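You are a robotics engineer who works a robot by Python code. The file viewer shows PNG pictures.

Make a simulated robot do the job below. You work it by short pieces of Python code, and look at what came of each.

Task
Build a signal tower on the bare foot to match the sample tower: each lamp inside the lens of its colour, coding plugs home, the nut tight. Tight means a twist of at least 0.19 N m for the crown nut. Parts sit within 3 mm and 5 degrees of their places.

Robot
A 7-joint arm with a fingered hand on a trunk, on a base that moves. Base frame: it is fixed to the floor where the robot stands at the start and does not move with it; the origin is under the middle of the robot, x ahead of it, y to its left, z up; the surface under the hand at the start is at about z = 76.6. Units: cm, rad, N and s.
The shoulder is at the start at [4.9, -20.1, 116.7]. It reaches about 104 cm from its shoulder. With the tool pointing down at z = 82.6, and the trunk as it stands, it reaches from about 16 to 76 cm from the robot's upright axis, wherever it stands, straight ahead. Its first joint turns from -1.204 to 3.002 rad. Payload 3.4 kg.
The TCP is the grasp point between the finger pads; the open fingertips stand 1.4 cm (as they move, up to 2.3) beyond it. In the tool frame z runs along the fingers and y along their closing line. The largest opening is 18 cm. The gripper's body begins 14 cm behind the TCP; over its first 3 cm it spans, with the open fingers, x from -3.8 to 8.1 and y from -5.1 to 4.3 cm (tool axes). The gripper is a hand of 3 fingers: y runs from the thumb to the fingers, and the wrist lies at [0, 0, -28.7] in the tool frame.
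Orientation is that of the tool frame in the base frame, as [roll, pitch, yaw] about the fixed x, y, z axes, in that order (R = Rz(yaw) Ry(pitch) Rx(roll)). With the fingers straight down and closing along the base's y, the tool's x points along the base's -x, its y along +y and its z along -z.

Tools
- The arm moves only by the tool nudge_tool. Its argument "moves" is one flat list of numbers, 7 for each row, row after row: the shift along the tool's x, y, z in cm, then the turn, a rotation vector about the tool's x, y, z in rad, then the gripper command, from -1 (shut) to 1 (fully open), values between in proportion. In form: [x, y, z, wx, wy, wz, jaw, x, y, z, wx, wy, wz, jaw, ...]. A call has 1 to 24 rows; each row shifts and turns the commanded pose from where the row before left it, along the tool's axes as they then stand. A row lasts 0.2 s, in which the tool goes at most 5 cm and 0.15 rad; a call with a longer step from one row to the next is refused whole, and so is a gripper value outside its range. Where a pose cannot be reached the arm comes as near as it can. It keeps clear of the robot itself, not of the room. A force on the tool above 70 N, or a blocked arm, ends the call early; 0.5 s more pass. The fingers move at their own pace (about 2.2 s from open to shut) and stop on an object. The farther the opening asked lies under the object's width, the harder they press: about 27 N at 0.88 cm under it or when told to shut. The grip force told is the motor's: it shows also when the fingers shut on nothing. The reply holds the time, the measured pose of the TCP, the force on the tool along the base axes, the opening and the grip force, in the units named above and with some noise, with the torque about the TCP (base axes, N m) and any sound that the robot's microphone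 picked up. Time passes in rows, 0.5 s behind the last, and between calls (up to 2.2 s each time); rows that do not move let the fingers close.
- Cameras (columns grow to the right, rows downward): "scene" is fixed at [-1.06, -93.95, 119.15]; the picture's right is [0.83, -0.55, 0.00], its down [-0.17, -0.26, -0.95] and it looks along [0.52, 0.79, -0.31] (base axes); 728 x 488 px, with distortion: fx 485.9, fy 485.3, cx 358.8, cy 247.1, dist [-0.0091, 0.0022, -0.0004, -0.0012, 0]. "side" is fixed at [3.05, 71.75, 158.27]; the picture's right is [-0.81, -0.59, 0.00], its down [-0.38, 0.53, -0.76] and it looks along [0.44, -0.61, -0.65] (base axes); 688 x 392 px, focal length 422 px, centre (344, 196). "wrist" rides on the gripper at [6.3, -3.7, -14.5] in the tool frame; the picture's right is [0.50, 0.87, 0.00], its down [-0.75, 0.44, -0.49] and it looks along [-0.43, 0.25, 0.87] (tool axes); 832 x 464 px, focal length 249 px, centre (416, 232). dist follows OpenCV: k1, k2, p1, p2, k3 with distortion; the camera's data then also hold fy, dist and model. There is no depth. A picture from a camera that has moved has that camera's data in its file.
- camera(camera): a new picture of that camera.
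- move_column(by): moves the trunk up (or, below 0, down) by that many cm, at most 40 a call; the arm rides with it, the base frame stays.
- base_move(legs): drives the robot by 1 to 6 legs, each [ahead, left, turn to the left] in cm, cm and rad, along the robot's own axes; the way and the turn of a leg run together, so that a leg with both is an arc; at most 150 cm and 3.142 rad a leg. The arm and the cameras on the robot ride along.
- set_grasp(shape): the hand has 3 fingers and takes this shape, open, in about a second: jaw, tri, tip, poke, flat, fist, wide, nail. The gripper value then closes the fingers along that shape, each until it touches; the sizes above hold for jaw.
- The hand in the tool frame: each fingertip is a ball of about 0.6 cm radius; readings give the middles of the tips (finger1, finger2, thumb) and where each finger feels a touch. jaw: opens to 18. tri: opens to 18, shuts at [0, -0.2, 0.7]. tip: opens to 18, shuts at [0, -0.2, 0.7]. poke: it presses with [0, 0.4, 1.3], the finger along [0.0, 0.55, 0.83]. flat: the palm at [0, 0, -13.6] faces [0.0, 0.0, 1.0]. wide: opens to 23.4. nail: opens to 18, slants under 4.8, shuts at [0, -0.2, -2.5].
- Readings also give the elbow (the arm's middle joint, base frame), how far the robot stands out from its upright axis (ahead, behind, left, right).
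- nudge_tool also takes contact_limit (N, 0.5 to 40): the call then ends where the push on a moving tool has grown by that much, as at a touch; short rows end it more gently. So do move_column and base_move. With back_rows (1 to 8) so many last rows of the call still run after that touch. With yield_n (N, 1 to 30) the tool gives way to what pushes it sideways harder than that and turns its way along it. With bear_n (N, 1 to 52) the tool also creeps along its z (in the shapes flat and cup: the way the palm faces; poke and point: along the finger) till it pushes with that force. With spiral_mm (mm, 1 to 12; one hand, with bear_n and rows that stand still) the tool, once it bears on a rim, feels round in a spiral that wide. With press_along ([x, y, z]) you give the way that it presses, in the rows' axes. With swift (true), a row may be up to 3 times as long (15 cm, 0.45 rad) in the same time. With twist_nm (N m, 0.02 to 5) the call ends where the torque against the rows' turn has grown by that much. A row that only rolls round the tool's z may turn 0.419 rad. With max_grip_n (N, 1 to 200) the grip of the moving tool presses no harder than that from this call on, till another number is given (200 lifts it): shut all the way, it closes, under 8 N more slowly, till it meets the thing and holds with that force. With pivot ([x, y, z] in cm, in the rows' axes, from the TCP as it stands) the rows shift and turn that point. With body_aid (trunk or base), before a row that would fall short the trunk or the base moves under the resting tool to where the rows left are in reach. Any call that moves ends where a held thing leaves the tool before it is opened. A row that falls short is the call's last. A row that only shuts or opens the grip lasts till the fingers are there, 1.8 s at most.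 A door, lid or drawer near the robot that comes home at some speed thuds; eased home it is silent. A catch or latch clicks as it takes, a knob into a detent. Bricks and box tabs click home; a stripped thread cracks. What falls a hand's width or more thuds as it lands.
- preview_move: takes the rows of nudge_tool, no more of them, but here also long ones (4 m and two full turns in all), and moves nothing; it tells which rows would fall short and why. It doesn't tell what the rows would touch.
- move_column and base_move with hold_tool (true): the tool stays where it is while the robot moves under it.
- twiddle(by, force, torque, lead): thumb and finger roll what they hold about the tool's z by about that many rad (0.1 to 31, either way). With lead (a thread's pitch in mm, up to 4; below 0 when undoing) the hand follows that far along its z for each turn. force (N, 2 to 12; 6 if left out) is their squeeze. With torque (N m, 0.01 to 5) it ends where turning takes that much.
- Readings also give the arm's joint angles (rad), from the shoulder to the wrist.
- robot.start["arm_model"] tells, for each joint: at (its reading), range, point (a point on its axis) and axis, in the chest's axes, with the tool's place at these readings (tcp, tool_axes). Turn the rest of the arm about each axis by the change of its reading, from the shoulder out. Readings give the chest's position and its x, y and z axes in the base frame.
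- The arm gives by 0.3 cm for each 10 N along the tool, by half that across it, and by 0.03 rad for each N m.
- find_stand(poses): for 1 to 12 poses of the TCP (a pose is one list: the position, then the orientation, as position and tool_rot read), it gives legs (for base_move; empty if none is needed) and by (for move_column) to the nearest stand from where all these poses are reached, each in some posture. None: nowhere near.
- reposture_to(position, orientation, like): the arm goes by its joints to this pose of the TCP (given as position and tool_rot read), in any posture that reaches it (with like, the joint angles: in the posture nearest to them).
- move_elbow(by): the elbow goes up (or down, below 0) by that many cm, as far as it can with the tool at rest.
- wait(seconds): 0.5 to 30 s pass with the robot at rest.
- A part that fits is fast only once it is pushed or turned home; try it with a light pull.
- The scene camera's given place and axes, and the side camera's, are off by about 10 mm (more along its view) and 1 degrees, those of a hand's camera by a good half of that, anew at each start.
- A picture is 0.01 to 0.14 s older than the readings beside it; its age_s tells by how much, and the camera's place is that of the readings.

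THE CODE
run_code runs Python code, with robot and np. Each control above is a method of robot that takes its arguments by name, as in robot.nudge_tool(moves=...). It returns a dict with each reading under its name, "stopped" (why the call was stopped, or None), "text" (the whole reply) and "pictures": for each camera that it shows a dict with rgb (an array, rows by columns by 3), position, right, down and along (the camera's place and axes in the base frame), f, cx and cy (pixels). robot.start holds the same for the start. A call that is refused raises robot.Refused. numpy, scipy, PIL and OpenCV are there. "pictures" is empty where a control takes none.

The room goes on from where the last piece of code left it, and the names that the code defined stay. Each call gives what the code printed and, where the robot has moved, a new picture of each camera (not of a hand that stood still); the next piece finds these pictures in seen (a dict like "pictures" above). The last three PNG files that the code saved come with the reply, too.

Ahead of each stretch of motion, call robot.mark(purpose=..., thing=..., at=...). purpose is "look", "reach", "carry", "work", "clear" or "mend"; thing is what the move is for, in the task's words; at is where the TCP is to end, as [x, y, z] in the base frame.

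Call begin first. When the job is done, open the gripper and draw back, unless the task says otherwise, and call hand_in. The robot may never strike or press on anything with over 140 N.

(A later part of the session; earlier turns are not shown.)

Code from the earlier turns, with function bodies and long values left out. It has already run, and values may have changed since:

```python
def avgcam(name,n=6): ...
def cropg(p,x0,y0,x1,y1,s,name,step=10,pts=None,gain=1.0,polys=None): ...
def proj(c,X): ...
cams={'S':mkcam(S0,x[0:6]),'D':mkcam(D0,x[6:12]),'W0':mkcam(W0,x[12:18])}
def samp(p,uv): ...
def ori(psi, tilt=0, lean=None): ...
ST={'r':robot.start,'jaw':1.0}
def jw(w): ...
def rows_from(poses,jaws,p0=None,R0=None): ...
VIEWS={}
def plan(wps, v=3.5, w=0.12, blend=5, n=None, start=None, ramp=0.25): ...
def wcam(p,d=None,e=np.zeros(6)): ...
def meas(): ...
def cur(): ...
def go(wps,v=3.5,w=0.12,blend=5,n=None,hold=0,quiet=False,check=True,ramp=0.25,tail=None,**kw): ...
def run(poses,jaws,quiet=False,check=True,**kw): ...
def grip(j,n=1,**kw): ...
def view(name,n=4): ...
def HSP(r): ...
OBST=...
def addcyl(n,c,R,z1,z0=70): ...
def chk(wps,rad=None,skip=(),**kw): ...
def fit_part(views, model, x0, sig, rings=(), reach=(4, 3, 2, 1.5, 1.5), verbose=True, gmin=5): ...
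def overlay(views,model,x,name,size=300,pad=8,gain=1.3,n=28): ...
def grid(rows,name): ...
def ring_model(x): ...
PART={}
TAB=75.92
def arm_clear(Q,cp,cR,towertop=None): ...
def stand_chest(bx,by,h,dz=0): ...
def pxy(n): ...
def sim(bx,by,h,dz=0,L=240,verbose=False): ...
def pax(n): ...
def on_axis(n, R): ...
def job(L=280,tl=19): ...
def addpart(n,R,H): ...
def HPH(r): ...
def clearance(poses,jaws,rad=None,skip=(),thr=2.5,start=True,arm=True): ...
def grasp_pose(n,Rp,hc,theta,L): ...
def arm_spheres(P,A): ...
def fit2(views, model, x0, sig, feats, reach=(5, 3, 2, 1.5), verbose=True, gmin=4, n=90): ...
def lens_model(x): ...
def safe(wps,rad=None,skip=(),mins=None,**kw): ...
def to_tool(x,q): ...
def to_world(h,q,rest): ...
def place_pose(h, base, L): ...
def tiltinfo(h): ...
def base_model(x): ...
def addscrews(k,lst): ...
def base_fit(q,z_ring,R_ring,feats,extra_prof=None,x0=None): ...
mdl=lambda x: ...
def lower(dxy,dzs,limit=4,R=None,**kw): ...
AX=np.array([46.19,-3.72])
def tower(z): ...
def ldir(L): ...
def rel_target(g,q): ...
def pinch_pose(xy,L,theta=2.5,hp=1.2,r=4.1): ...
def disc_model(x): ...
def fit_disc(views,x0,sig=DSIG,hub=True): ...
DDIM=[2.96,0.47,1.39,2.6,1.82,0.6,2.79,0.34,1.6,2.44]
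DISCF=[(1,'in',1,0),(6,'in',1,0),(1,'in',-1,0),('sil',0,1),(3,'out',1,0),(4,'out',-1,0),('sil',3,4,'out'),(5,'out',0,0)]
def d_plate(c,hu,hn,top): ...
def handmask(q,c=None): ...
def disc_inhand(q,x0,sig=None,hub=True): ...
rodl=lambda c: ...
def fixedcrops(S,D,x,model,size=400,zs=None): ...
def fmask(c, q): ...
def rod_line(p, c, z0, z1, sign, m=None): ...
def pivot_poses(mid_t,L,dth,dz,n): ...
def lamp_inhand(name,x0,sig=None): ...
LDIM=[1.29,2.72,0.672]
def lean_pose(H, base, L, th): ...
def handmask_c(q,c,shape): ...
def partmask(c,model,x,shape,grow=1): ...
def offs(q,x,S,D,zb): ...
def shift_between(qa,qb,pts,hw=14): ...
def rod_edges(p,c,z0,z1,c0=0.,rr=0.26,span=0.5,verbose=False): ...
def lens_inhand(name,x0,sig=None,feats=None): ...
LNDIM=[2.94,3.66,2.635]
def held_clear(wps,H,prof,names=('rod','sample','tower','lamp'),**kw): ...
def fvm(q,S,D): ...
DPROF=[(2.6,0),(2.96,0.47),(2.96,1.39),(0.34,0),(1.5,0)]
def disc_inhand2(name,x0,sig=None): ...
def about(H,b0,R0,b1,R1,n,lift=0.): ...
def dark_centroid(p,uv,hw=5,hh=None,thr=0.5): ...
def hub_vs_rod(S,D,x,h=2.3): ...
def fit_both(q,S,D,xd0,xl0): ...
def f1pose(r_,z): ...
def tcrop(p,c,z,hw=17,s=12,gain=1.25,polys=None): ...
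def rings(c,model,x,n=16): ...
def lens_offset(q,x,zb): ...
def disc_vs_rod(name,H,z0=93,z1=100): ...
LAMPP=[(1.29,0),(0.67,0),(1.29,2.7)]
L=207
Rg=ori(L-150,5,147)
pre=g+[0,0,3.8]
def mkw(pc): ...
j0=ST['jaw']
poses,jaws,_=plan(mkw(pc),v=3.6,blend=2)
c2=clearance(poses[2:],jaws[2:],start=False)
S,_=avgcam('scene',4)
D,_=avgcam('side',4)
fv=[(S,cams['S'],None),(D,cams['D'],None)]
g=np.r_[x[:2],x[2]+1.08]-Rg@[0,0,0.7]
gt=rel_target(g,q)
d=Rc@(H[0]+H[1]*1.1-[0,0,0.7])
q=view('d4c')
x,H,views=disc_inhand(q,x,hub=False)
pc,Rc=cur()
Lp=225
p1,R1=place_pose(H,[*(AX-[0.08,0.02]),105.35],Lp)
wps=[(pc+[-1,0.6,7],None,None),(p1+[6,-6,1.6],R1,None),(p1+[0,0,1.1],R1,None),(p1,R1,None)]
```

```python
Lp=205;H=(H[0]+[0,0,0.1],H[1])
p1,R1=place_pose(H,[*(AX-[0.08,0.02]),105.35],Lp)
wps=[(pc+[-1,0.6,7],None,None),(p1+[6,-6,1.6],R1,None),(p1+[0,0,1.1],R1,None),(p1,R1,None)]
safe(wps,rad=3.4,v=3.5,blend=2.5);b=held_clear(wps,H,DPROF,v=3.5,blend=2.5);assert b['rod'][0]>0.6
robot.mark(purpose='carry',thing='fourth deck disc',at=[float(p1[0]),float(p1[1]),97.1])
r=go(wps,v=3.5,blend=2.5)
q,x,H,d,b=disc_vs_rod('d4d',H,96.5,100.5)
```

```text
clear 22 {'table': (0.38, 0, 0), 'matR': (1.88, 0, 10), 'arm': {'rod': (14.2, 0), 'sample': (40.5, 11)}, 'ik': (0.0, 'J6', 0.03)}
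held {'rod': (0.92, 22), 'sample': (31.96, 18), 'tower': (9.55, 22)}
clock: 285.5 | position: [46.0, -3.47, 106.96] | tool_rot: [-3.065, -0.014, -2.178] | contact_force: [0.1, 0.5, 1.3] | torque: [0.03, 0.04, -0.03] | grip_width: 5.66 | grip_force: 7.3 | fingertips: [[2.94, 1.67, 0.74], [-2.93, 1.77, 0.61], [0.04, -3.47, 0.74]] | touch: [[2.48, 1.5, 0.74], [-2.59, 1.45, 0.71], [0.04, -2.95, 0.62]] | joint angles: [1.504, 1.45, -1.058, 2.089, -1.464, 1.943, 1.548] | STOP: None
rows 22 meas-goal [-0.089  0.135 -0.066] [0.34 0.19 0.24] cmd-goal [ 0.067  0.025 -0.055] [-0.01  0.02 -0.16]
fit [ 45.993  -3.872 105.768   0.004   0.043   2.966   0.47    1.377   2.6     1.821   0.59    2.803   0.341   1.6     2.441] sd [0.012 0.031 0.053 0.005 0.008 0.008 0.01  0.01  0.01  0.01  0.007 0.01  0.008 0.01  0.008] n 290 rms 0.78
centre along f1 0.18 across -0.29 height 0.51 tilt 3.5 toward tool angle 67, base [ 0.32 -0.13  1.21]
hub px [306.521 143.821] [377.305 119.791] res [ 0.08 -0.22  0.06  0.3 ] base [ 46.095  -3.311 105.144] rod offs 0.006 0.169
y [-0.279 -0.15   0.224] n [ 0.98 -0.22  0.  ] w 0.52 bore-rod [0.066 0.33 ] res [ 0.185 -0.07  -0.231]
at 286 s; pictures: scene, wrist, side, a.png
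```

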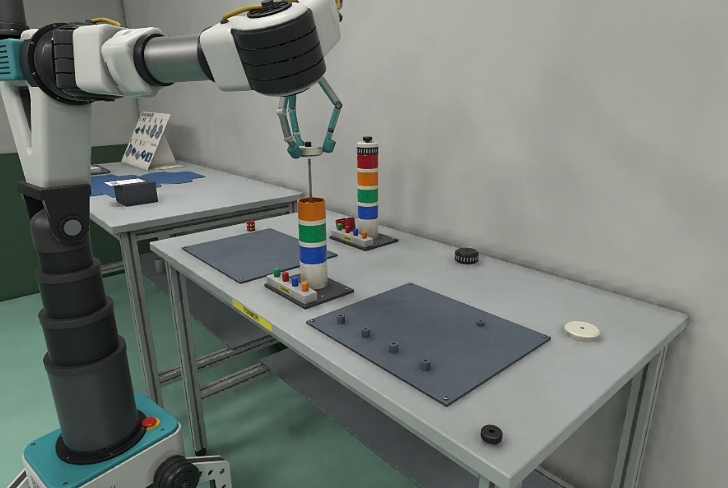

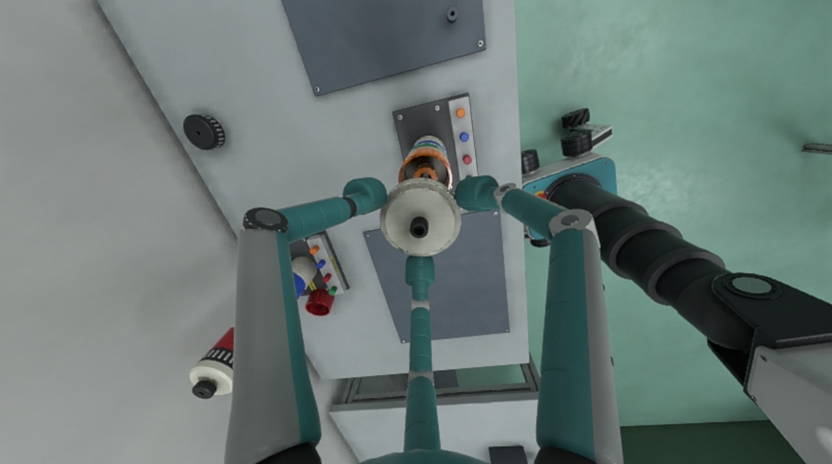

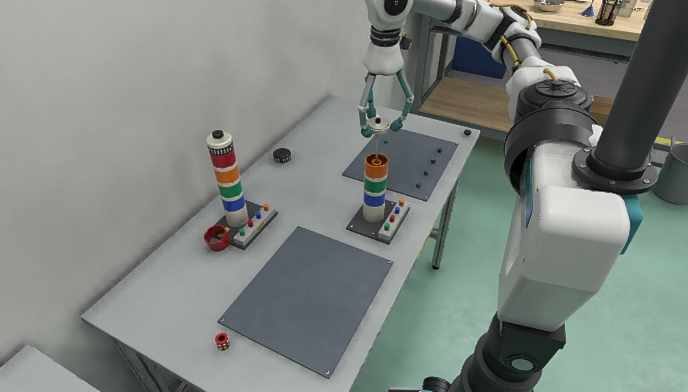

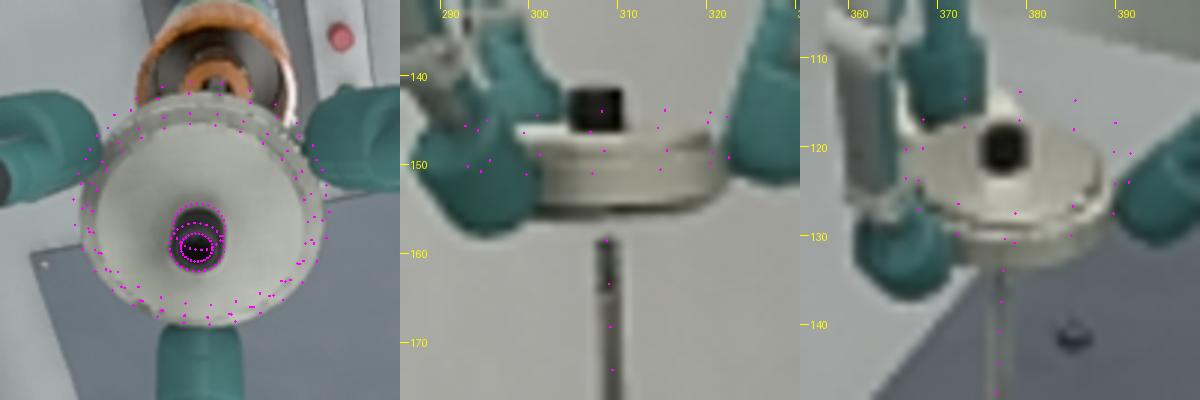

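```python
q0=VIEWS['d4c'];x0=fit2([(q0,wcam(q0),handmask(q0))],disc_model,np.r_[73.56,-36.65,76.06,0,0,DDIM],[.3,.3,.02,.02,.02]+[.003]*10,DISCF,reach=(2,1.5,1.2));H0=to_tool(x0,q0)
views=[(q,wcam(q),handmask(q))]
x=fit2(views,disc_model,to_world(H0,q,DDIM),[.3,.3,.04,.04,.04]+[.003]*10,DISCF,reach=(2,1.5,1.2));H=to_tool(x,q);print(tiltinfo(H0),tiltinfo(H))
o,n,w=rod_edges(q,wcam(q),96.5,99.5);print('wrist',n.round(2),(x[:2]-AX)@n[:2]-o,w)
S,_=avgcam('scene',10);D,_=avgcam('side',10)
zb=105.1
oS,nS,wS=rod_edges(S,cams['S'],zb+2.1,zb+2.6,rr=0.6,span=0.4);oD,nD,wD=rod_edges(D,cams['D'],zb+2.2,zb+2.5,rr=0.58,span=0.4)
print('hub S',oS,wS,'D',oD,wD)
for nm,p,c in (('S',S,cams['S']),('D',D,cams['D'])): print(nm,[np.round(rod_edges(p,c,z,z+1.5)[::2],3) for z in (97,99,101)])
grid([overlay(views,disc_model,x,None,size=450,pad=10)+[tcrop(S,cams['S'],105,18,12.5),tcrop(D,cams['D'],105,18,12.5)]],'a.png')
```

```text
fit [ 73.573 -36.639  76.034  -0.005   0.001   2.956   0.47    1.39    2.6     1.82    0.6     2.79    0.342   1.6     2.44 ] sd [0.008 0.013 0.017 0.004 0.005 0.003 0.003 0.003 0.003 0.003 0.003 0.003 0.003 0.003 0.003] n 302 rms 0.6
fit [ 46.052  -3.491 105.21    0.003   0.016   2.959   0.47    1.39    2.6     1.82    0.6     2.79    0.341   1.6     2.44 ] sd [0.009 0.018 0.026 0.005 0.006 0.003 0.003 0.003 0.003 0.003 0.003 0.003 0.003 0.003 0.003] n 289 rms 0.61
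tilt 4.4 toward tool angle 93, base [0.01 0.08 1.73] tilt 4.0 toward tool angle 89, base [-0.04  0.08  1.75]
wrist [ 0.98 -0.22  0.  ] 0.19874652296307393 0.5094141379286754
hub S -0.14883882227126943 1.1971914003933941 D -0.10562998254155892 1.1599788365198709
S [array([-0.025,  0.563]), array([0.012, 0.529]), array([0.023, 0.466])]
D [array([0.094, 0.483]), array([0.174, 0.48 ]), array([0.136, 0.516])]
at 286 s; pictures: a.png
```

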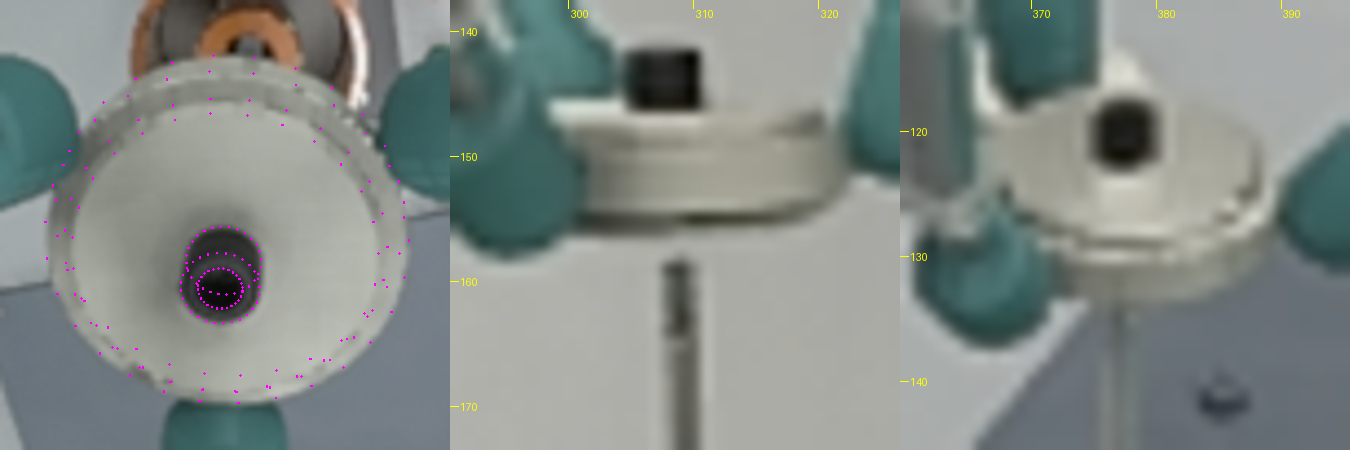

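```python
pc,Rc=cur();zb=105.1
r=lower(np.array([-0.05,-0.26]),[0.1,0.3,0.55,0.8,1.05,1.4,1.9,2.4],limit=3)
if not r['stopped']:
    pc1,_=cur();r=go([(np.r_[pc1[:2],pc[2]-(zb-96.3)],None,None)],v=1.8)
    if abs(r['contact_force'][2])<3: r=lower(np.zeros(2),[0.4,0.65,0.85,1.05,1.25,1.45],limit=3)
print('base z est',zb-(pc[2]-cur()[0][2]))
q=view('d4e')
S,_=avgcam('scene',4);D,_=avgcam('side',4)
grid([[cropg(q,365,165,475,275,4,None,gain=1.2),tcrop(S,cams['S'],95,24,9),tcrop(D,cams['D'],95,24,9)]],'a.png')
```

```text
clock: 287.6 | position: [46.09, -3.81, 104.56] | tool_rot: [-3.065, -0.014, -2.178] | contact_force: [0.5, 0.7, -0.2] | torque: [0.0, -0.01, 0.0] | grip_width: 5.63 | grip_force: 7.2 | fingertips: [[2.94, 1.67, 0.74], [-2.92, 1.66, 0.73], [0.04, -3.47, 0.74]] | touch: [[2.59, 1.53, 0.73], [-2.66, 1.53, 0.68], [-0.01, -2.94, 0.6]] | joint angles: [1.461, 1.482, -1.08, 2.112, -1.494, 1.878, 1.534] | STOP: None
rows 8 meas-goal [-0.016  0.03  -0.01 ] [0.34 0.18 0.41] cmd-goal [-0.028  0.02   0.016] [-0.05  0.05  0.1 ]
clock: 289.2 | position: [46.03, -3.78, 98.29] | tool_rot: [-3.063, -0.016, -2.178] | contact_force: [-0.2, 0.1, 0.0] | torque: [-0.05, 0.01, 0.05] | grip_width: 5.6 | grip_force: 6.9 | fingertips: [[2.94, 1.67, 0.74], [-2.94, 1.65, 0.74], [0.04, -3.47, 0.74]] | touch: [[2.41, 1.55, 0.67], [-2.53, 1.57, 0.71], [0.01, -3.05, 0.66]] | joint angles: [1.363, 1.524, -1.141, 2.155, -1.573, 1.733, 1.531] | STOP: None
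rows 5 meas-goal [-0.049  0.04   0.12 ] [0.24 0.1  0.31] cmd-goal [-0.005 -0.006  0.007] [ 0.01 -0.04  0.  ]
clock: 290.9 | position: [45.98, -3.9, 97.29] | tool_rot: [-3.065, -0.014, -2.178] | contact_force: [-0.1, 1.5, -0.2] | torque: [0.02, 0.01, 0.02] | grip_width: 5.65 | grip_force: 6.7 | fingertips: [[2.94, 1.67, 0.74], [-2.96, 1.7, 0.72], [0.04, -3.47, 0.74]] | touch: [[2.57, 1.46, 0.7], [-2.59, 1.46, 0.73], [-0.06, -3.01, 0.63]] | joint angles: [1.344, 1.531, -1.15, 2.157, -1.585, 1.71, 1.527] | stopped in row 6: the force on the tool changed by as much as was asked; the commanded pose now lies on the row's line, as far along as the tool got | STOP: stopped in row 6: the force on the tool changed by as much as was asked; the commanded pose now lies on the row's line, as far along as the tool got
rows 6 meas-goal [-0.093 -0.074  0.563] [0.39 0.17 0.31] cmd-goal [-0.002  0.006  0.54 ] [-0.02  0.    0.03]
base z est 95.39692998403349
at 291 s; pictures: scene, wrist, side, a.png
```

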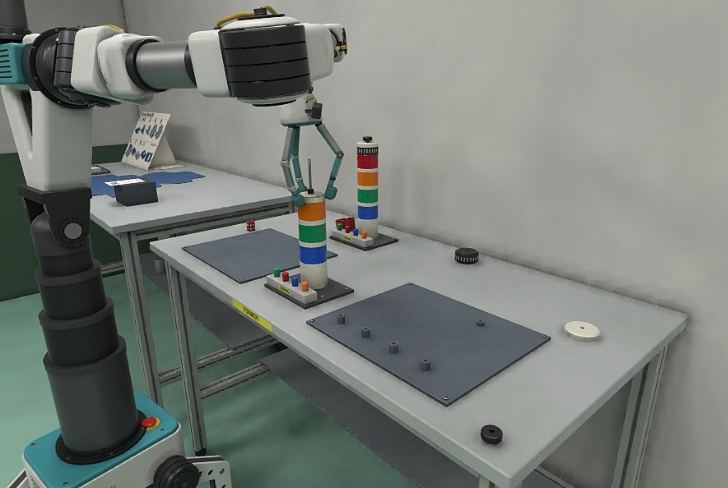

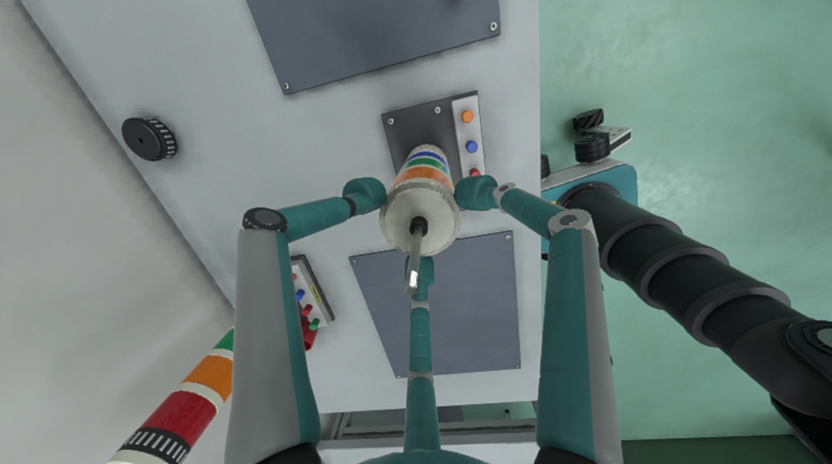

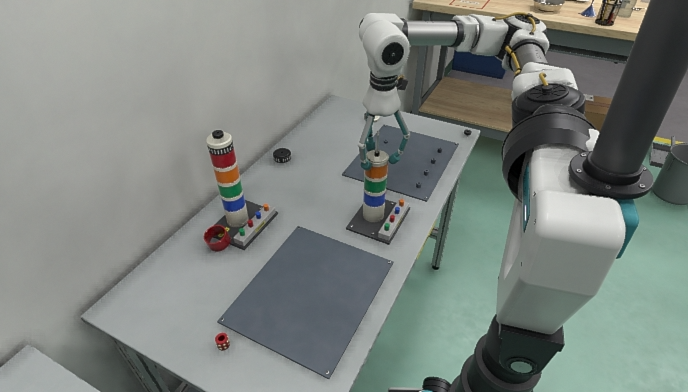

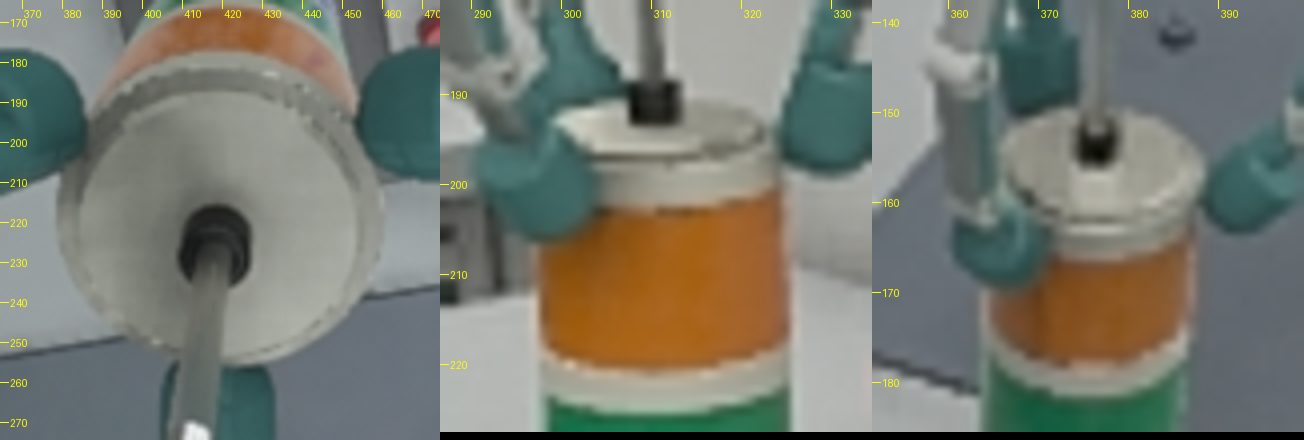

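```python
tower(97.2);addcyl('hub',AX,0.6,98.2);PART['lampR'][2:5]=[TAB,0,0];addpart('lampR',1.25,2.75)
L=200;g,Rg=grasp_pose('lampR',1.25,1.85,0,L);pre=g+[0,0,5]
def mkw(pc): return [(pc+[0,0,10.8],None,None),(pc+[1.5,9,10.8],None,None),(pre+[-0.5,-7,8],Rg,jw(4.0)),(pre,Rg,jw(4.0))]
pc,Rc=cur();j0=ST['jaw'];ST['jaw']=jw(7.0);c=safe(mkw(pc),v=4,blend=2.5,mins={'arm':3});chk(mkw(pc)+[(g,None,None)],v=4,blend=2.5)
poses,jaws,_=plan(mkw(pc),v=4,blend=2.5);c2=clearance(poses[2:],jaws[2:],start=False);print(c2);ST['jaw']=j0
assert c2.get('rod',(9,))[0]>0.8
robot.mark(purpose='clear',thing='fourth deck disc',at=[float(v) for v in pc+[0,0,10.8]])
r=grip(jw(7.0));pc,Rc=cur()
robot.mark(purpose='reach',thing='red lamp',at=[float(v) for v in g])
r=go(mkw(pc),v=4,blend=2.5);print(r['elbow'])
q=view('lampR1');views=[(q,wcam(q),handmask(q))]
S,_=avgcam('scene',6);D,_=avgcam('side',6)
x=fit_part(views,ring_model,np.r_[PART['lampR'][:2],TAB+0.05,0,0,LDIM],[.4,.4,.08,.002,.002,.005,.02,.01],rings=[(1,0),(2,0)],reach=(5,4,3,2,1.5))
grid([overlay(views,ring_model,x,None,size=420,pad=14)+[tcrop(S,cams['S'],93,30,7),tcrop(D,cams['D'],93,30,7)]],'a.png')
```

```text
clear 24 {'tower': (0.49, 0, 1), 'arm': {'rod': (6.2, 15), 'sample': (18.4, 20)}, 'ik': (0.0, 'J6', 0.0)}
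clear 25 {'table': (1.22, 25, 0), 'lampR': (0.84, 25, 0), 'tower': (0.49, 0, 1), 'matL': (1.59, 25, 2), 'arm': {'rod': (6.3, 15), 'sample': (18.4, 24)}, 'ik': (0.0, 'J6', 0.01)}
{'tower': (1.71, 0, 1)}
clock: 292.0 | position: [46.0, -3.95, 97.29] | tool_rot: [-3.065, -0.014, -2.178] | contact_force: [0.2, 0.3, 0.6] | mean force: [-0.11, 0.46, 0.64] | torque: [0.01, 0.03, 0.01] | grip_width: 6.94 | grip_force: 0.0 | fingertips: [[3.53, 2.04, 0.67], [-3.59, 2.12, 0.7], [-0.02, -4.05, 0.65]] | joint angles: [1.344, 1.529, -1.15, 2.157, -1.587, 1.71, 1.527] | STOP: None
rows 1 meas-goal [-0.071 -0.13   0.023] [0.41 0.17 0.28] cmd-goal [ 0.012 -0.036 -0.027] [ 0.09 -0.02 -0.08]
clock: 297.2 | position: [51.43, 48.1, 83.69] | tool_rot: [3.141, -0.003, -2.268] | contact_force: [-0.1, -0.4, -0.5] | torque: [-0.03, -0.01, 0.0] | grip_width: 4.0 | grip_force: 0.1 | fingertips: [[2.22, 1.25, 0.71], [-2.33, 1.35, 0.71], [-0.02, -2.56, 0.65]] | joint angles: [1.407, 0.124, -1.497, 1.168, -1.785, 1.536, 2.039] | STOP: None
rows 24 meas-goal [0.014 0.009 0.22 ] [-0.11  0.14  0.05] cmd-goal [-0.06  -0.031 -0.036] [ 0.01 -0.01  0.06]
[46.54, 12.93, 114.48]
fit [51.449 48.17  75.98  -0.    -0.001  1.29   2.712  0.685] sd [0.008 0.025 0.063 0.002 0.002 0.004 0.019 0.007] n 236 rms 0.71
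at 297 s; pictures: scene, wrist, side, a.png
```

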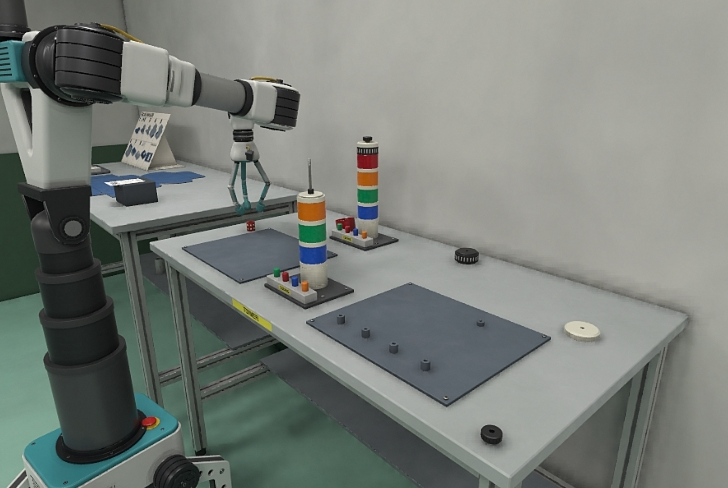

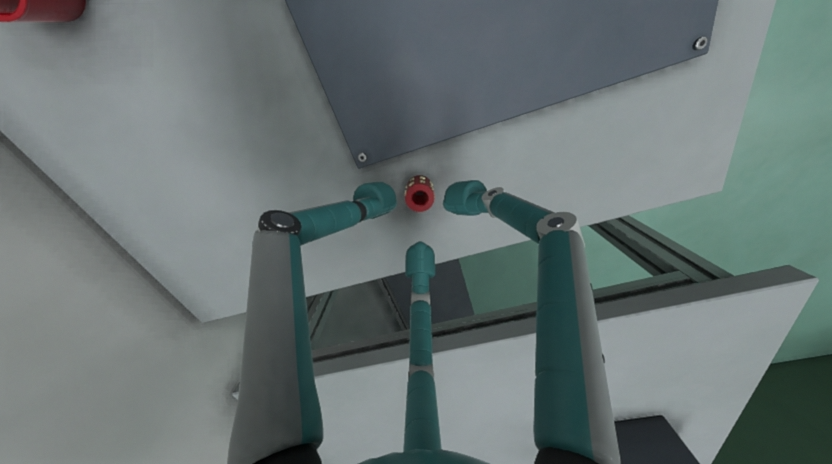

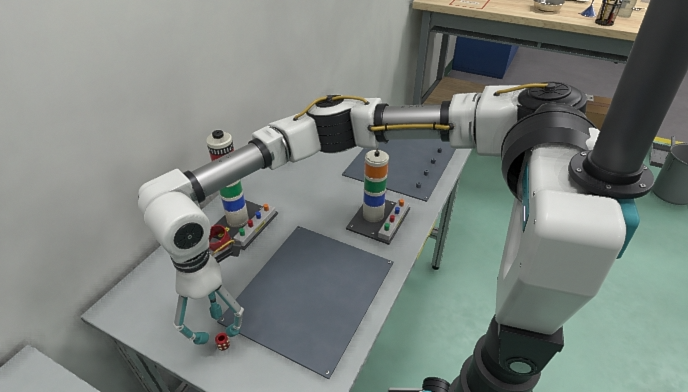

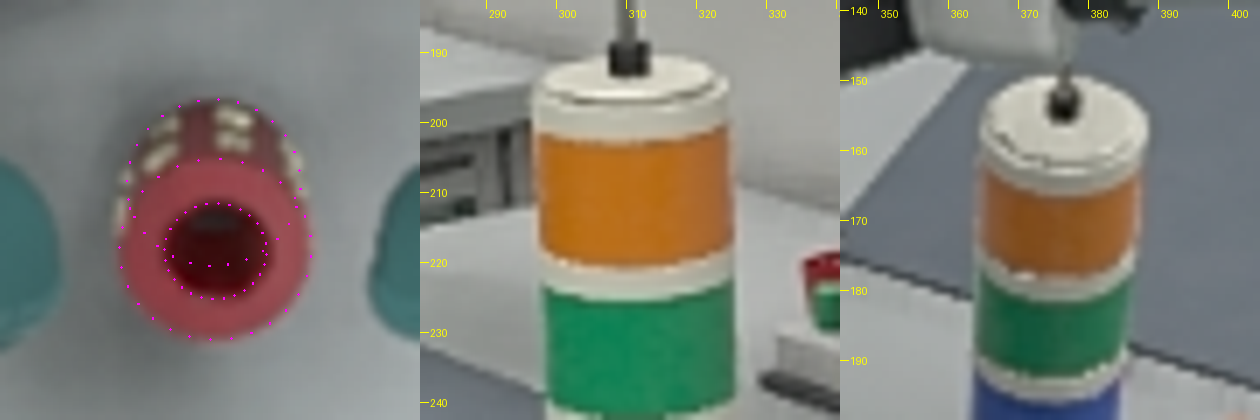

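```python
HUB4=(rod_edges(S,cams['S'],97.45,97.95,rr=0.6,span=0.4),rod_edges(D,cams['D'],97.55,97.85,rr=0.58,span=0.4));print(HUB4)
PART['lampR'][:2]=x[:2];addpart('lampR',1.25,2.75)
g,Rg=grasp_pose('lampR',1.25,1.9,0,L);gt=rel_target(g,q);gt[2]=g[2]-0.05
wps=[(gt+[0,0,2.5],Rg,None),(gt,Rg,None)]
safe(wps,v=1.5,blend=1,mins={'arm':3})
r=go(wps,v=1.5,blend=1)
q,x,H,views=lamp_inhand('lampR2',x,[.3,.3,.1,.002,.002,.005,.02,.01]);h=(0.7-H[0][2])/H[1][2];ctr=H[0]+H[1]*h
assert np.hypot(*ctr[:2])<0.25 and 1.5<h<2.3
r=grip(-1,n=3,max_grip_n=5)
q,x,H,views=lamp_inhand('lampR3',np.r_[x[:5],LDIM])
overlay(views,ring_model,x,'a.png',size=400,pad=25)
OBST.pop('lampR',None)
pc,Rc=cur();H=(H[0],np.array([0,0,-1.]))
for Lp in (180,200):
    p1,R1=place_pose(H,[*(AX-[0.1,0.1]),105.4],Lp)
    wps=[(pc+[0,0,7],None,None),(p1+[1,8,0.9],R1,None),(p1+[0,0,0.7],R1,None),(p1,R1,None)]
    chk(wps,rad=1.8,v=4,blend=2);held_clear(wps,H,LAMPP,v=4,blend=2)
    poses,jaws,_=plan(wps,v=4,blend=2);print(len(poses),robot.preview_move(moves=rows_from(poses[:24],jaws[:24],pc,Rc))['text'][:200])
```

```text
((np.float64(0.04853876541300661), array([ 0.888, -0.46 ,  0.   ]), np.float64(1.2133796337204668)), (np.float64(0.05018364223002125), array([-0.869, -0.495,  0.   ]), np.float64(1.1270427621134345)))
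clear 5 {'table': (1.22, 5, 0), 'lampR': (0.78, 4, 1), 'matL': (1.61, 5, 2), 'arm': {'rod': (10.7, 4), 'sample': (18.5, 4)}, 'ik': (0.0, 'J6', 0.49)}
clock: 298.6 | position: [51.43, 48.1, 78.61] | tool_rot: [-3.14, -0.004, -2.266] | contact_force: [0.0, 0.5, -0.6] | torque: [-0.01, -0.01, 0.0] | grip_width: 4.0 | grip_force: 0.0 | fingertips: [[2.22, 1.25, 0.71], [-2.33, 1.35, 0.71], [-0.02, -2.56, 0.65]] | joint angles: [1.346, 0.108, -1.529, 1.117, -1.826, 1.466, 2.014] | STOP: None
rows 5 meas-goal [ 0.032 -0.011  0.14 ] [-0.23  0.08  0.17] cmd-goal [-0.003 -0.004  0.009] [-0.1   0.03  0.02]
fit [51.426 48.059 75.961 -0.001 -0.003  1.29   2.702  0.69 ] sd [0.007 0.027 0.058 0.002 0.002 0.004 0.018 0.006] n 244 rms 0.8
centre [ 0.037 -0.025  0.7  ] h 1.9487759085749203 tilt 0.4 toward tool angle 158, base [ 0.02 -0.02  2.65]
clock: 300.1 | position: [51.46, 48.09, 78.61] | tool_rot: [-3.138, -0.003, -2.267] | contact_force: [-1.0, 0.7, -0.3] | mean force: [0.17, 0.18, 0.07] | torque: [0.01, 0.01, -0.04] | grip_width: 2.21 | grip_force: 3.8 | fingertips: [[1.65, 0.98, 0.71], [-1.52, 0.95, 0.72], [-0.04, -1.53, 0.76]] | touch: [[1.22, 0.76, 0.62], [-1.12, 0.66, 0.61], [-0.03, -1.24, 0.69]] | joint angles: [1.346, 0.11, -1.529, 1.117, -1.826, 1.466, 2.014] | STOP: None
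rows 3 meas-goal [ 0.065 -0.016  0.131] [-0.16 -0.07  0.09] cmd-goal [ 0.004 -0.004  0.018] [-0.02 -0.01 -0.  ]
fit [51.38  48.167 76.047 -0.013 -0.015  1.289  2.721  0.688] sd [0.024 0.034 0.069 0.01  0.007 0.005 0.02  0.007] n 159 rms 0.69
centre [0.028 0.114 0.7  ] h 1.862569934601717 tilt 1.3 toward tool angle 172, base [-0.02  0.12  2.56]
clear 22 {'table': (1.24, 0, 1), 'matL': (2.19, 0, 2), 'arm': {'rod': (6.8, 7), 'sample': (18.5, 0)}, 'ik': (0.0, 'J6', 0.06)}
held {'rod': (1.0, 22), 'sample': (23.47, 12), 'tower': (8.2, 22)}
22 every row is in reach
fingertips at the last pose, as now bent (base frame): [[44.3, -3.9, 107.2], [47.0, -2.4, 107.2], [46.9, -5.3, 107.2]]
clear 22 {'table': (1.24, 0, 1), 'matL': (2.19, 0, 2), 'arm': {'rod': (6.9, 7), 'sample': (18.5, 0)}, 'ik': (0.0, 'J6', 0.07)}
held {'rod': (1.0, 22), 'sample': (23.47, 12), 'tower': (8.2, 22)}
22 every row is in reach
fingertips at the last pose, as now bent (base frame): [[44.4, -4.5, 107.2], [46.4, -2.2, 107.2], [47.4, -5.0, 107.2]]
at 300 s; pictures: scene, wrist, side, a.png
```

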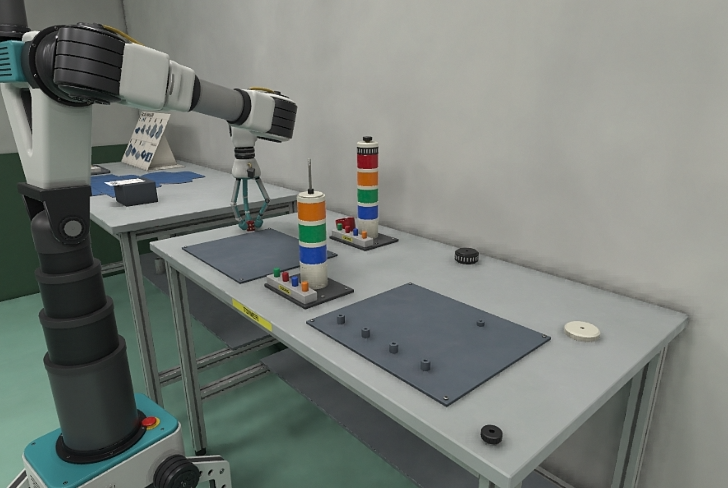

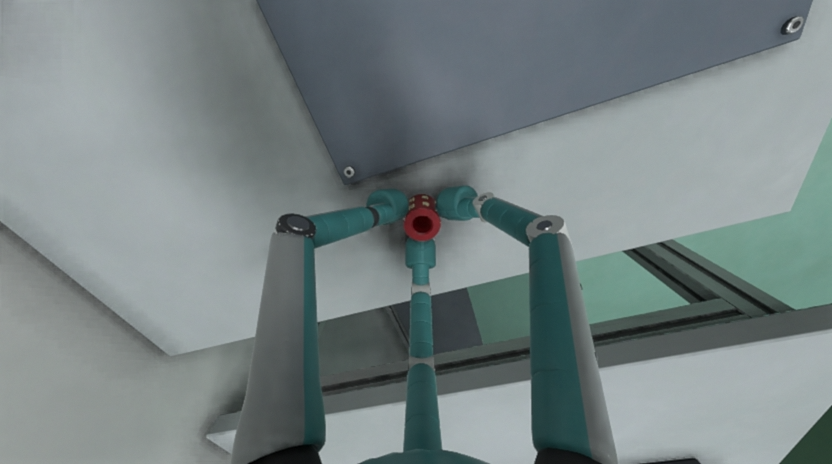

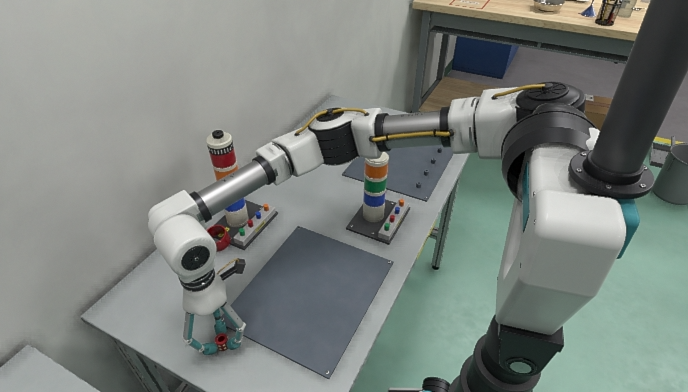

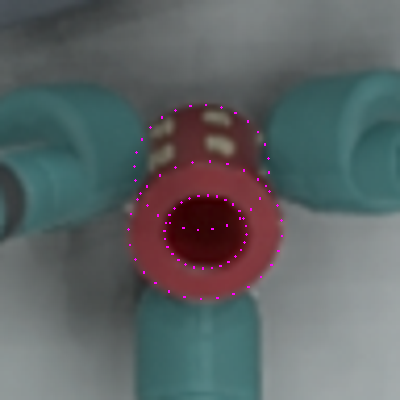

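```python
Lp=185;p1,R1=place_pose(H,[*(AX-[0.02,0.13]),105.45],Lp)
wps=[(pc+[0,0,7],None,None),(p1+[1,8,0.9],R1,None),(p1+[0,0,0.7],R1,None),(p1,R1,None)]
safe(wps,rad=1.8,v=4,blend=2,mins={'arm':3});b=held_clear(wps,H,LAMPP,v=4,blend=2);assert b['rod'][0]>0.6
robot.mark(purpose='carry',thing='red lamp',at=[float(p1[0]),float(p1[1]),99.8])
r=go(wps,v=4,blend=2)
def lamp_fixed(zb):
    S,_=avgcam('scene',8);D,_=avgcam('side',8)
    eS=rod_edges(S,cams['S'],zb+0.1,zb+0.4,rr=1.25,span=0.4) if False else None
    return S,D
def edges2(p,c,z0,z1,rr,span=0.4,W=2.2):
    zs=np.linspace(z0,z1,30);d=np.r_[AX,0]-c['C'];d[2]=0;d/=np.linalg.norm(d);n=np.array([d[1],-d[0],0]);s=np.arange(-rr-1,rr+1.001,0.01)
    P=np.c_[np.tile(AX,(30,1)),zs][:,None,:]+s[None,:,None]*n;col=samp(p,proj(c,P));g=np.linalg.norm(col[:,10:]-col[:,:-10],axis=2).mean(0);ss=s[5:-5];e=[]
    for sg in(-1,1):
        m=np.abs(ss-sg*rr)<span;w=np.clip(g[m]-0.75*g[m].max(),0,None);e.append((w*ss[m]).sum()/w.sum())
    return round((e[0]+e[1])/2,3),round(e[1]-e[0],2)
q,x,H,views=lamp_inhand('lampR4',to_world(H,{'tcp':meas()},LDIM))
S,_=avgcam('scene',8);D,_=avgcam('side',8)
print('S',edges2(S,cams['S'],105.35,105.7,1.25),'D',edges2(D,cams['D'],105.3,105.7,1.25))
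grid([overlay(views,ring_model,x,None,size=400,pad=25)+fixedcrops(S,D,x,ring_model)],'a.png')
```

```text
clear 22 {'table': (1.24, 0, 1), 'matL': (2.19, 0, 2), 'arm': {'rod': (6.9, 7), 'sample': (18.5, 0)}, 'ik': (0.0, 'J6', 0.06)}
held {'rod': (1.05, 22), 'sample': (23.42, 12), 'tower': (8.25, 22)}
clock: 305.0 | position: [46.33, -3.97, 108.02] | tool_rot: [3.138, -0.003, -2.53] | contact_force: [0.6, 0.0, -0.1] | torque: [0.01, 0.0, 0.01] | grip_width: 2.23 | grip_force: 3.0 | fingertips: [[1.65, 0.98, 0.71], [-1.52, 0.95, 0.72], [-0.04, -1.53, 0.76]] | touch: [[1.16, 0.75, 0.69], [-1.08, 0.65, 0.64], [-0.07, -1.27, 0.68]] | joint angles: [1.637, 1.466, -1.183, 2.012, -1.388, 1.939, 1.841] | STOP: None
rows 22 meas-goal [ 0.104 -0.013  0.008] [0.07 0.26 0.04] cmd-goal [ 0.049 -0.014 -0.042] [0.15 0.01 0.02]
fit [ 46.299  -3.845 105.435  -0.016  -0.017   1.287   2.718   0.69 ] sd [0.02  0.03  0.067 0.007 0.006 0.005 0.02  0.007] n 165 rms 0.56
centre [-0.007  0.108  0.7  ] h 1.8861847560361198 tilt 1.5 toward tool angle 177, base [-0.05  0.11  2.59]
S (np.float64(0.191), np.float64(2.44)) D (np.float64(0.027), np.float64(1.76))
at 305 s; pictures: scene, wrist, side, a.png
```

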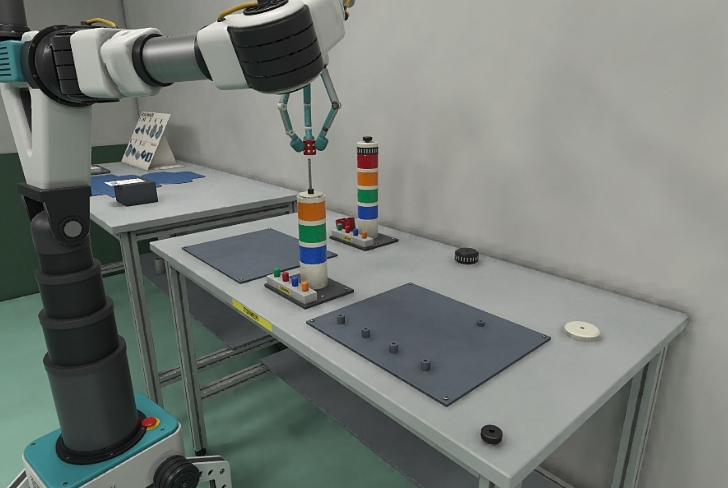

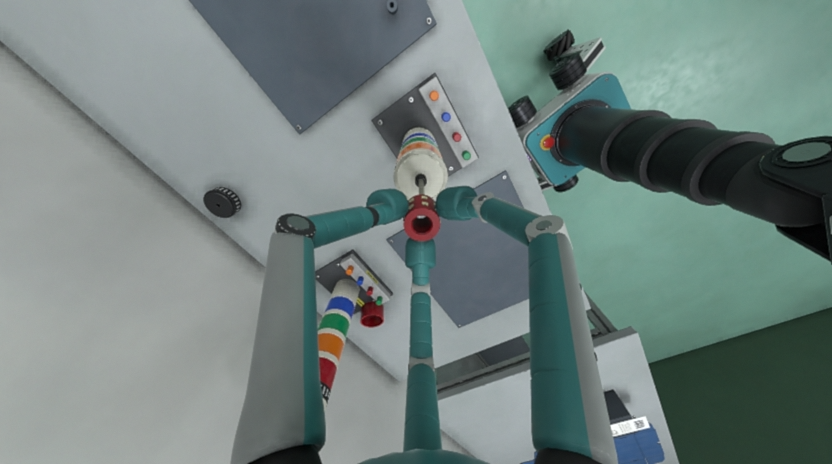

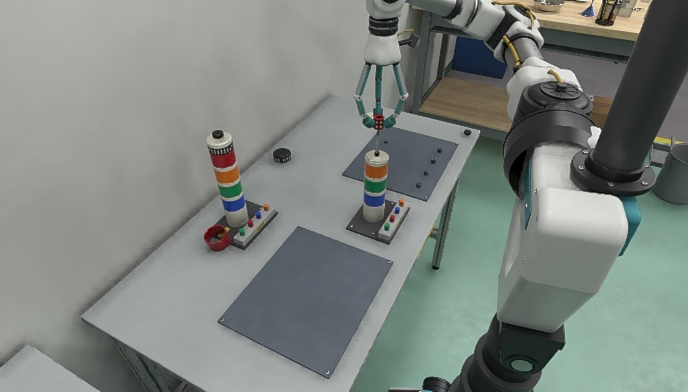

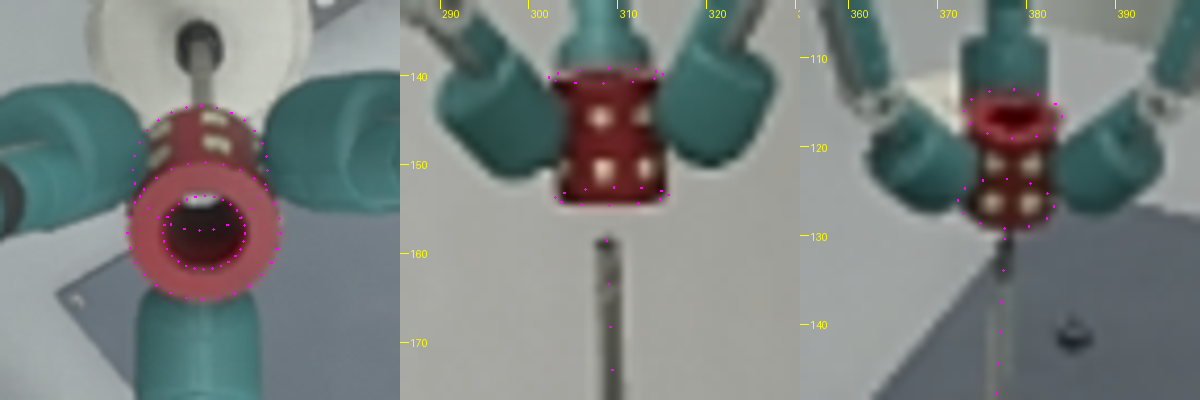

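```python
pc,Rc=cur()
r=lower(np.array([-0.08,0.14]),[0.45,0.9,1.4,2.0],limit=3)
if not r['stopped']: r=go([(np.r_[cur()[0][:2],pc[2]-6.5],None,None)],v=1.8)
q,x,H,views=lamp_inhand('lampR5',to_world(H,{'tcp':meas()},LDIM))
S,_=avgcam('scene',8);D,_=avgcam('side',8)
print('lamp S',edges2(S,cams['S'],98.85,99.2,1.25),'D top',edges2(D,cams['D'],101.4,101.7,1.25),'hub S',edges2(S,cams['S'],97.45,97.95,0.6,0.25),'D',edges2(D,cams['D'],97.2,97.5,0.58,0.25))
grid([overlay(views,ring_model,x,None,size=480,pad=25)+[tcrop(S,cams['S'],99,14,17),tcrop(D,cams['D'],99,14,17)]],'a.png')
```

```text
clock: 306.4 | position: [46.11, -3.74, 105.95] | tool_rot: [3.138, -0.003, -2.53] | contact_force: [0.2, 0.3, -0.6] | torque: [0.02, -0.01, -0.03] | grip_width: 2.23 | grip_force: 3.5 | fingertips: [[1.65, 0.98, 0.71], [-1.52, 0.95, 0.72], [-0.04, -1.53, 0.76]] | touch: [[1.13, 0.66, 0.69], [-1.11, 0.68, 0.72], [-0.02, -1.22, 0.69]] | joint angles: [1.6, 1.484, -1.201, 2.039, -1.41, 1.888, 1.841] | STOP: None
rows 4 meas-goal [-0.085  0.091 -0.02 ] [-0.08  0.25  0.02] cmd-goal [-0.011 -0.012 -0.011] [ 0.03  0.   -0.01]
clock: 307.6 | position: [46.17, -3.71, 101.4] | tool_rot: [3.138, -0.004, -2.53] | contact_force: [-0.7, 0.5, 0.0] | torque: [0.0, -0.01, 0.02] | grip_width: 2.23 | grip_force: 4.0 | fingertips: [[1.65, 0.98, 0.71], [-1.52, 0.95, 0.72], [-0.04, -1.53, 0.76]] | touch: [[1.26, 0.76, 0.65], [-1.13, 0.64, 0.69], [-0.06, -1.21, 0.79]] | joint angles: [1.522, 1.52, -1.244, 2.072, -1.464, 1.78, 1.824] | STOP: None
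rows 4 meas-goal [-0.014  0.134 -0.07 ] [-0.14  0.29  0.03] cmd-goal [-0.001  0.001 -0.013] [ 0.    0.01 -0.01]
fit [46.094 -3.529 98.83   0.003 -0.042  1.285  2.719  0.712] sd [0.023 0.033 0.067 0.008 0.007 0.005 0.02  0.007] n 162 rms 0.7
centre [-0.005  0.122  0.7  ] h 1.8720659288072252 tilt 2.3 toward tool angle 128, base [-0.05  0.18  2.57]
lamp S (np.float64(-0.012), np.float64(2.58)) D top (np.float64(-0.036), np.float64(2.17)) hub S (np.float64(0.067), np.float64(1.24)) D (np.float64(0.056), np.float64(1.01))
at 308 s; pictures: scene, wrist, side, a.png
```

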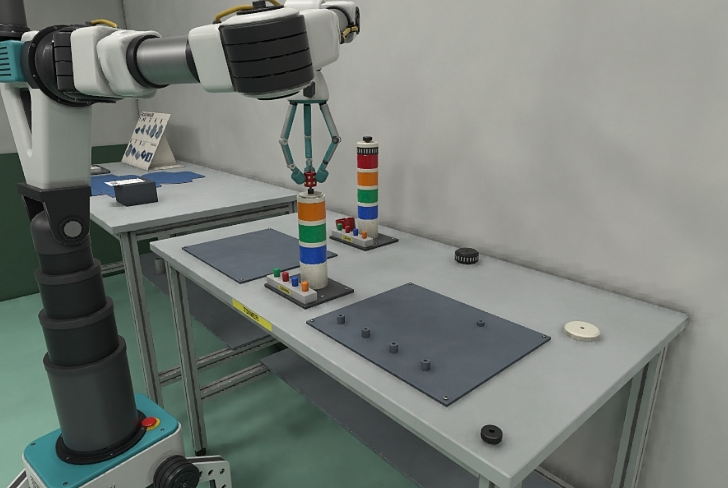

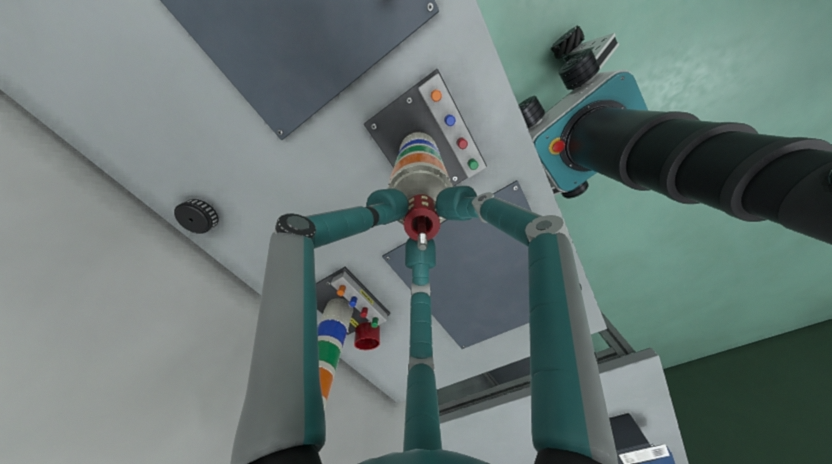

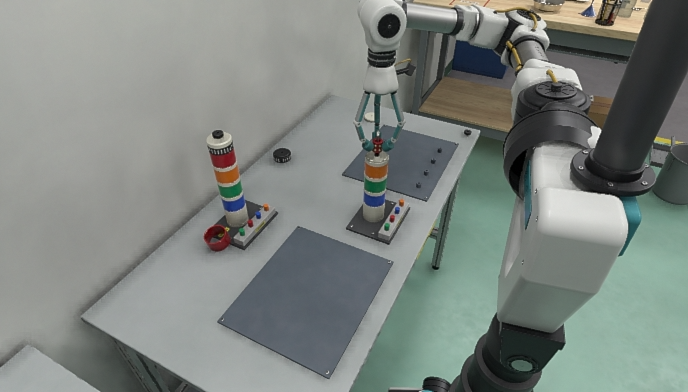

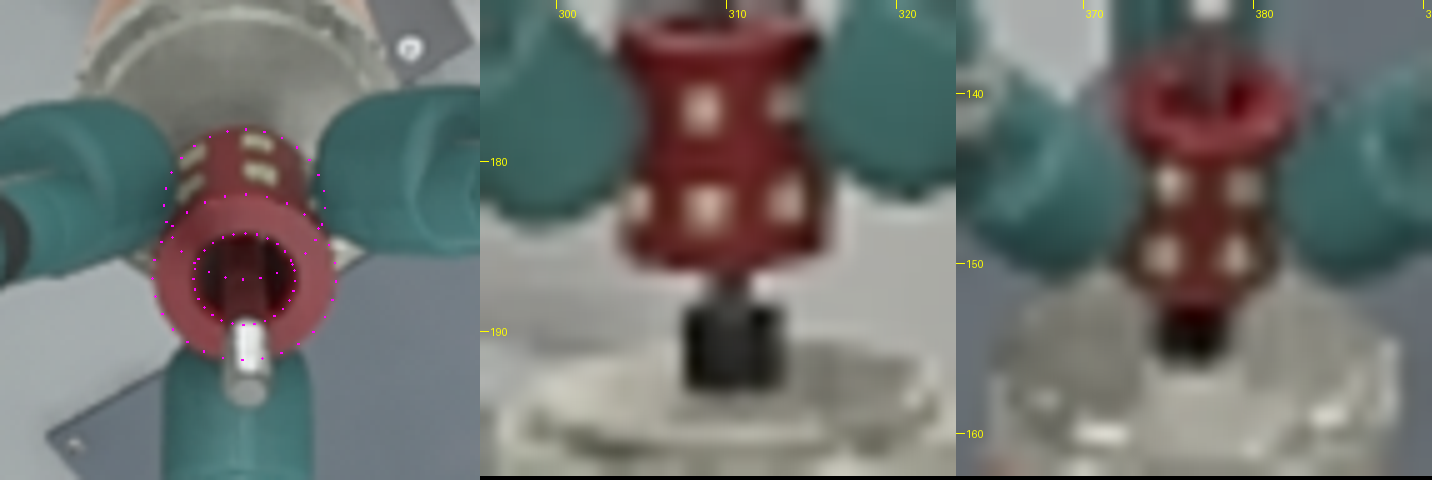

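```python
z0=cur()[0][2]
r=lower(np.array([0.035,-0.08]),[0.3,0.5,0.7,0.9,1.1,1.3,1.5,1.7,1.9,2.05,2.2],limit=3)
print('down',z0-cur()[0][2])
S,_=avgcam('scene',6);D,_=avgcam('side',6)
grid([[tcrop(S,cams['S'],98.5,14,15),tcrop(D,cams['D'],98.5,14,15)]],'a.png')
```

```text
clock: 310.2 | position: [45.99, -3.91, 99.8] | tool_rot: [3.138, -0.003, -2.53] | contact_force: [1.2, 0.9, 1.8] | torque: [0.0, -0.01, -0.01] | grip_width: 2.31 | grip_force: 5.4 | fingertips: [[1.46, 1.03, 0.73], [-1.52, 0.95, 0.72], [-0.04, -1.53, 0.76]] | touch: [[1.08, 0.7, 0.68], [-1.07, 0.72, 0.67], [-0.01, -1.23, 0.72]] | joint angles: [1.491, 1.532, -1.26, 2.08, -1.485, 1.737, 1.817] | heard: snap | stopped in row 11: the force on the tool changed by as much as was asked; the commanded pose now lies on the row's line, as far along as the tool got | STOP: stopped in row 11: the force on the tool changed by as much as was asked; the commanded pose now lies on the row's line, as far along as the tool got
rows 11 meas-goal [-0.228  0.012  0.543] [-0.11  0.23  0.04] cmd-goal [ 0.003 -0.012  0.585] [-0.08  0.04  0.05]
down 1.6152647087555039
at 310 s; pictures: scene, wrist, side, a.png
```

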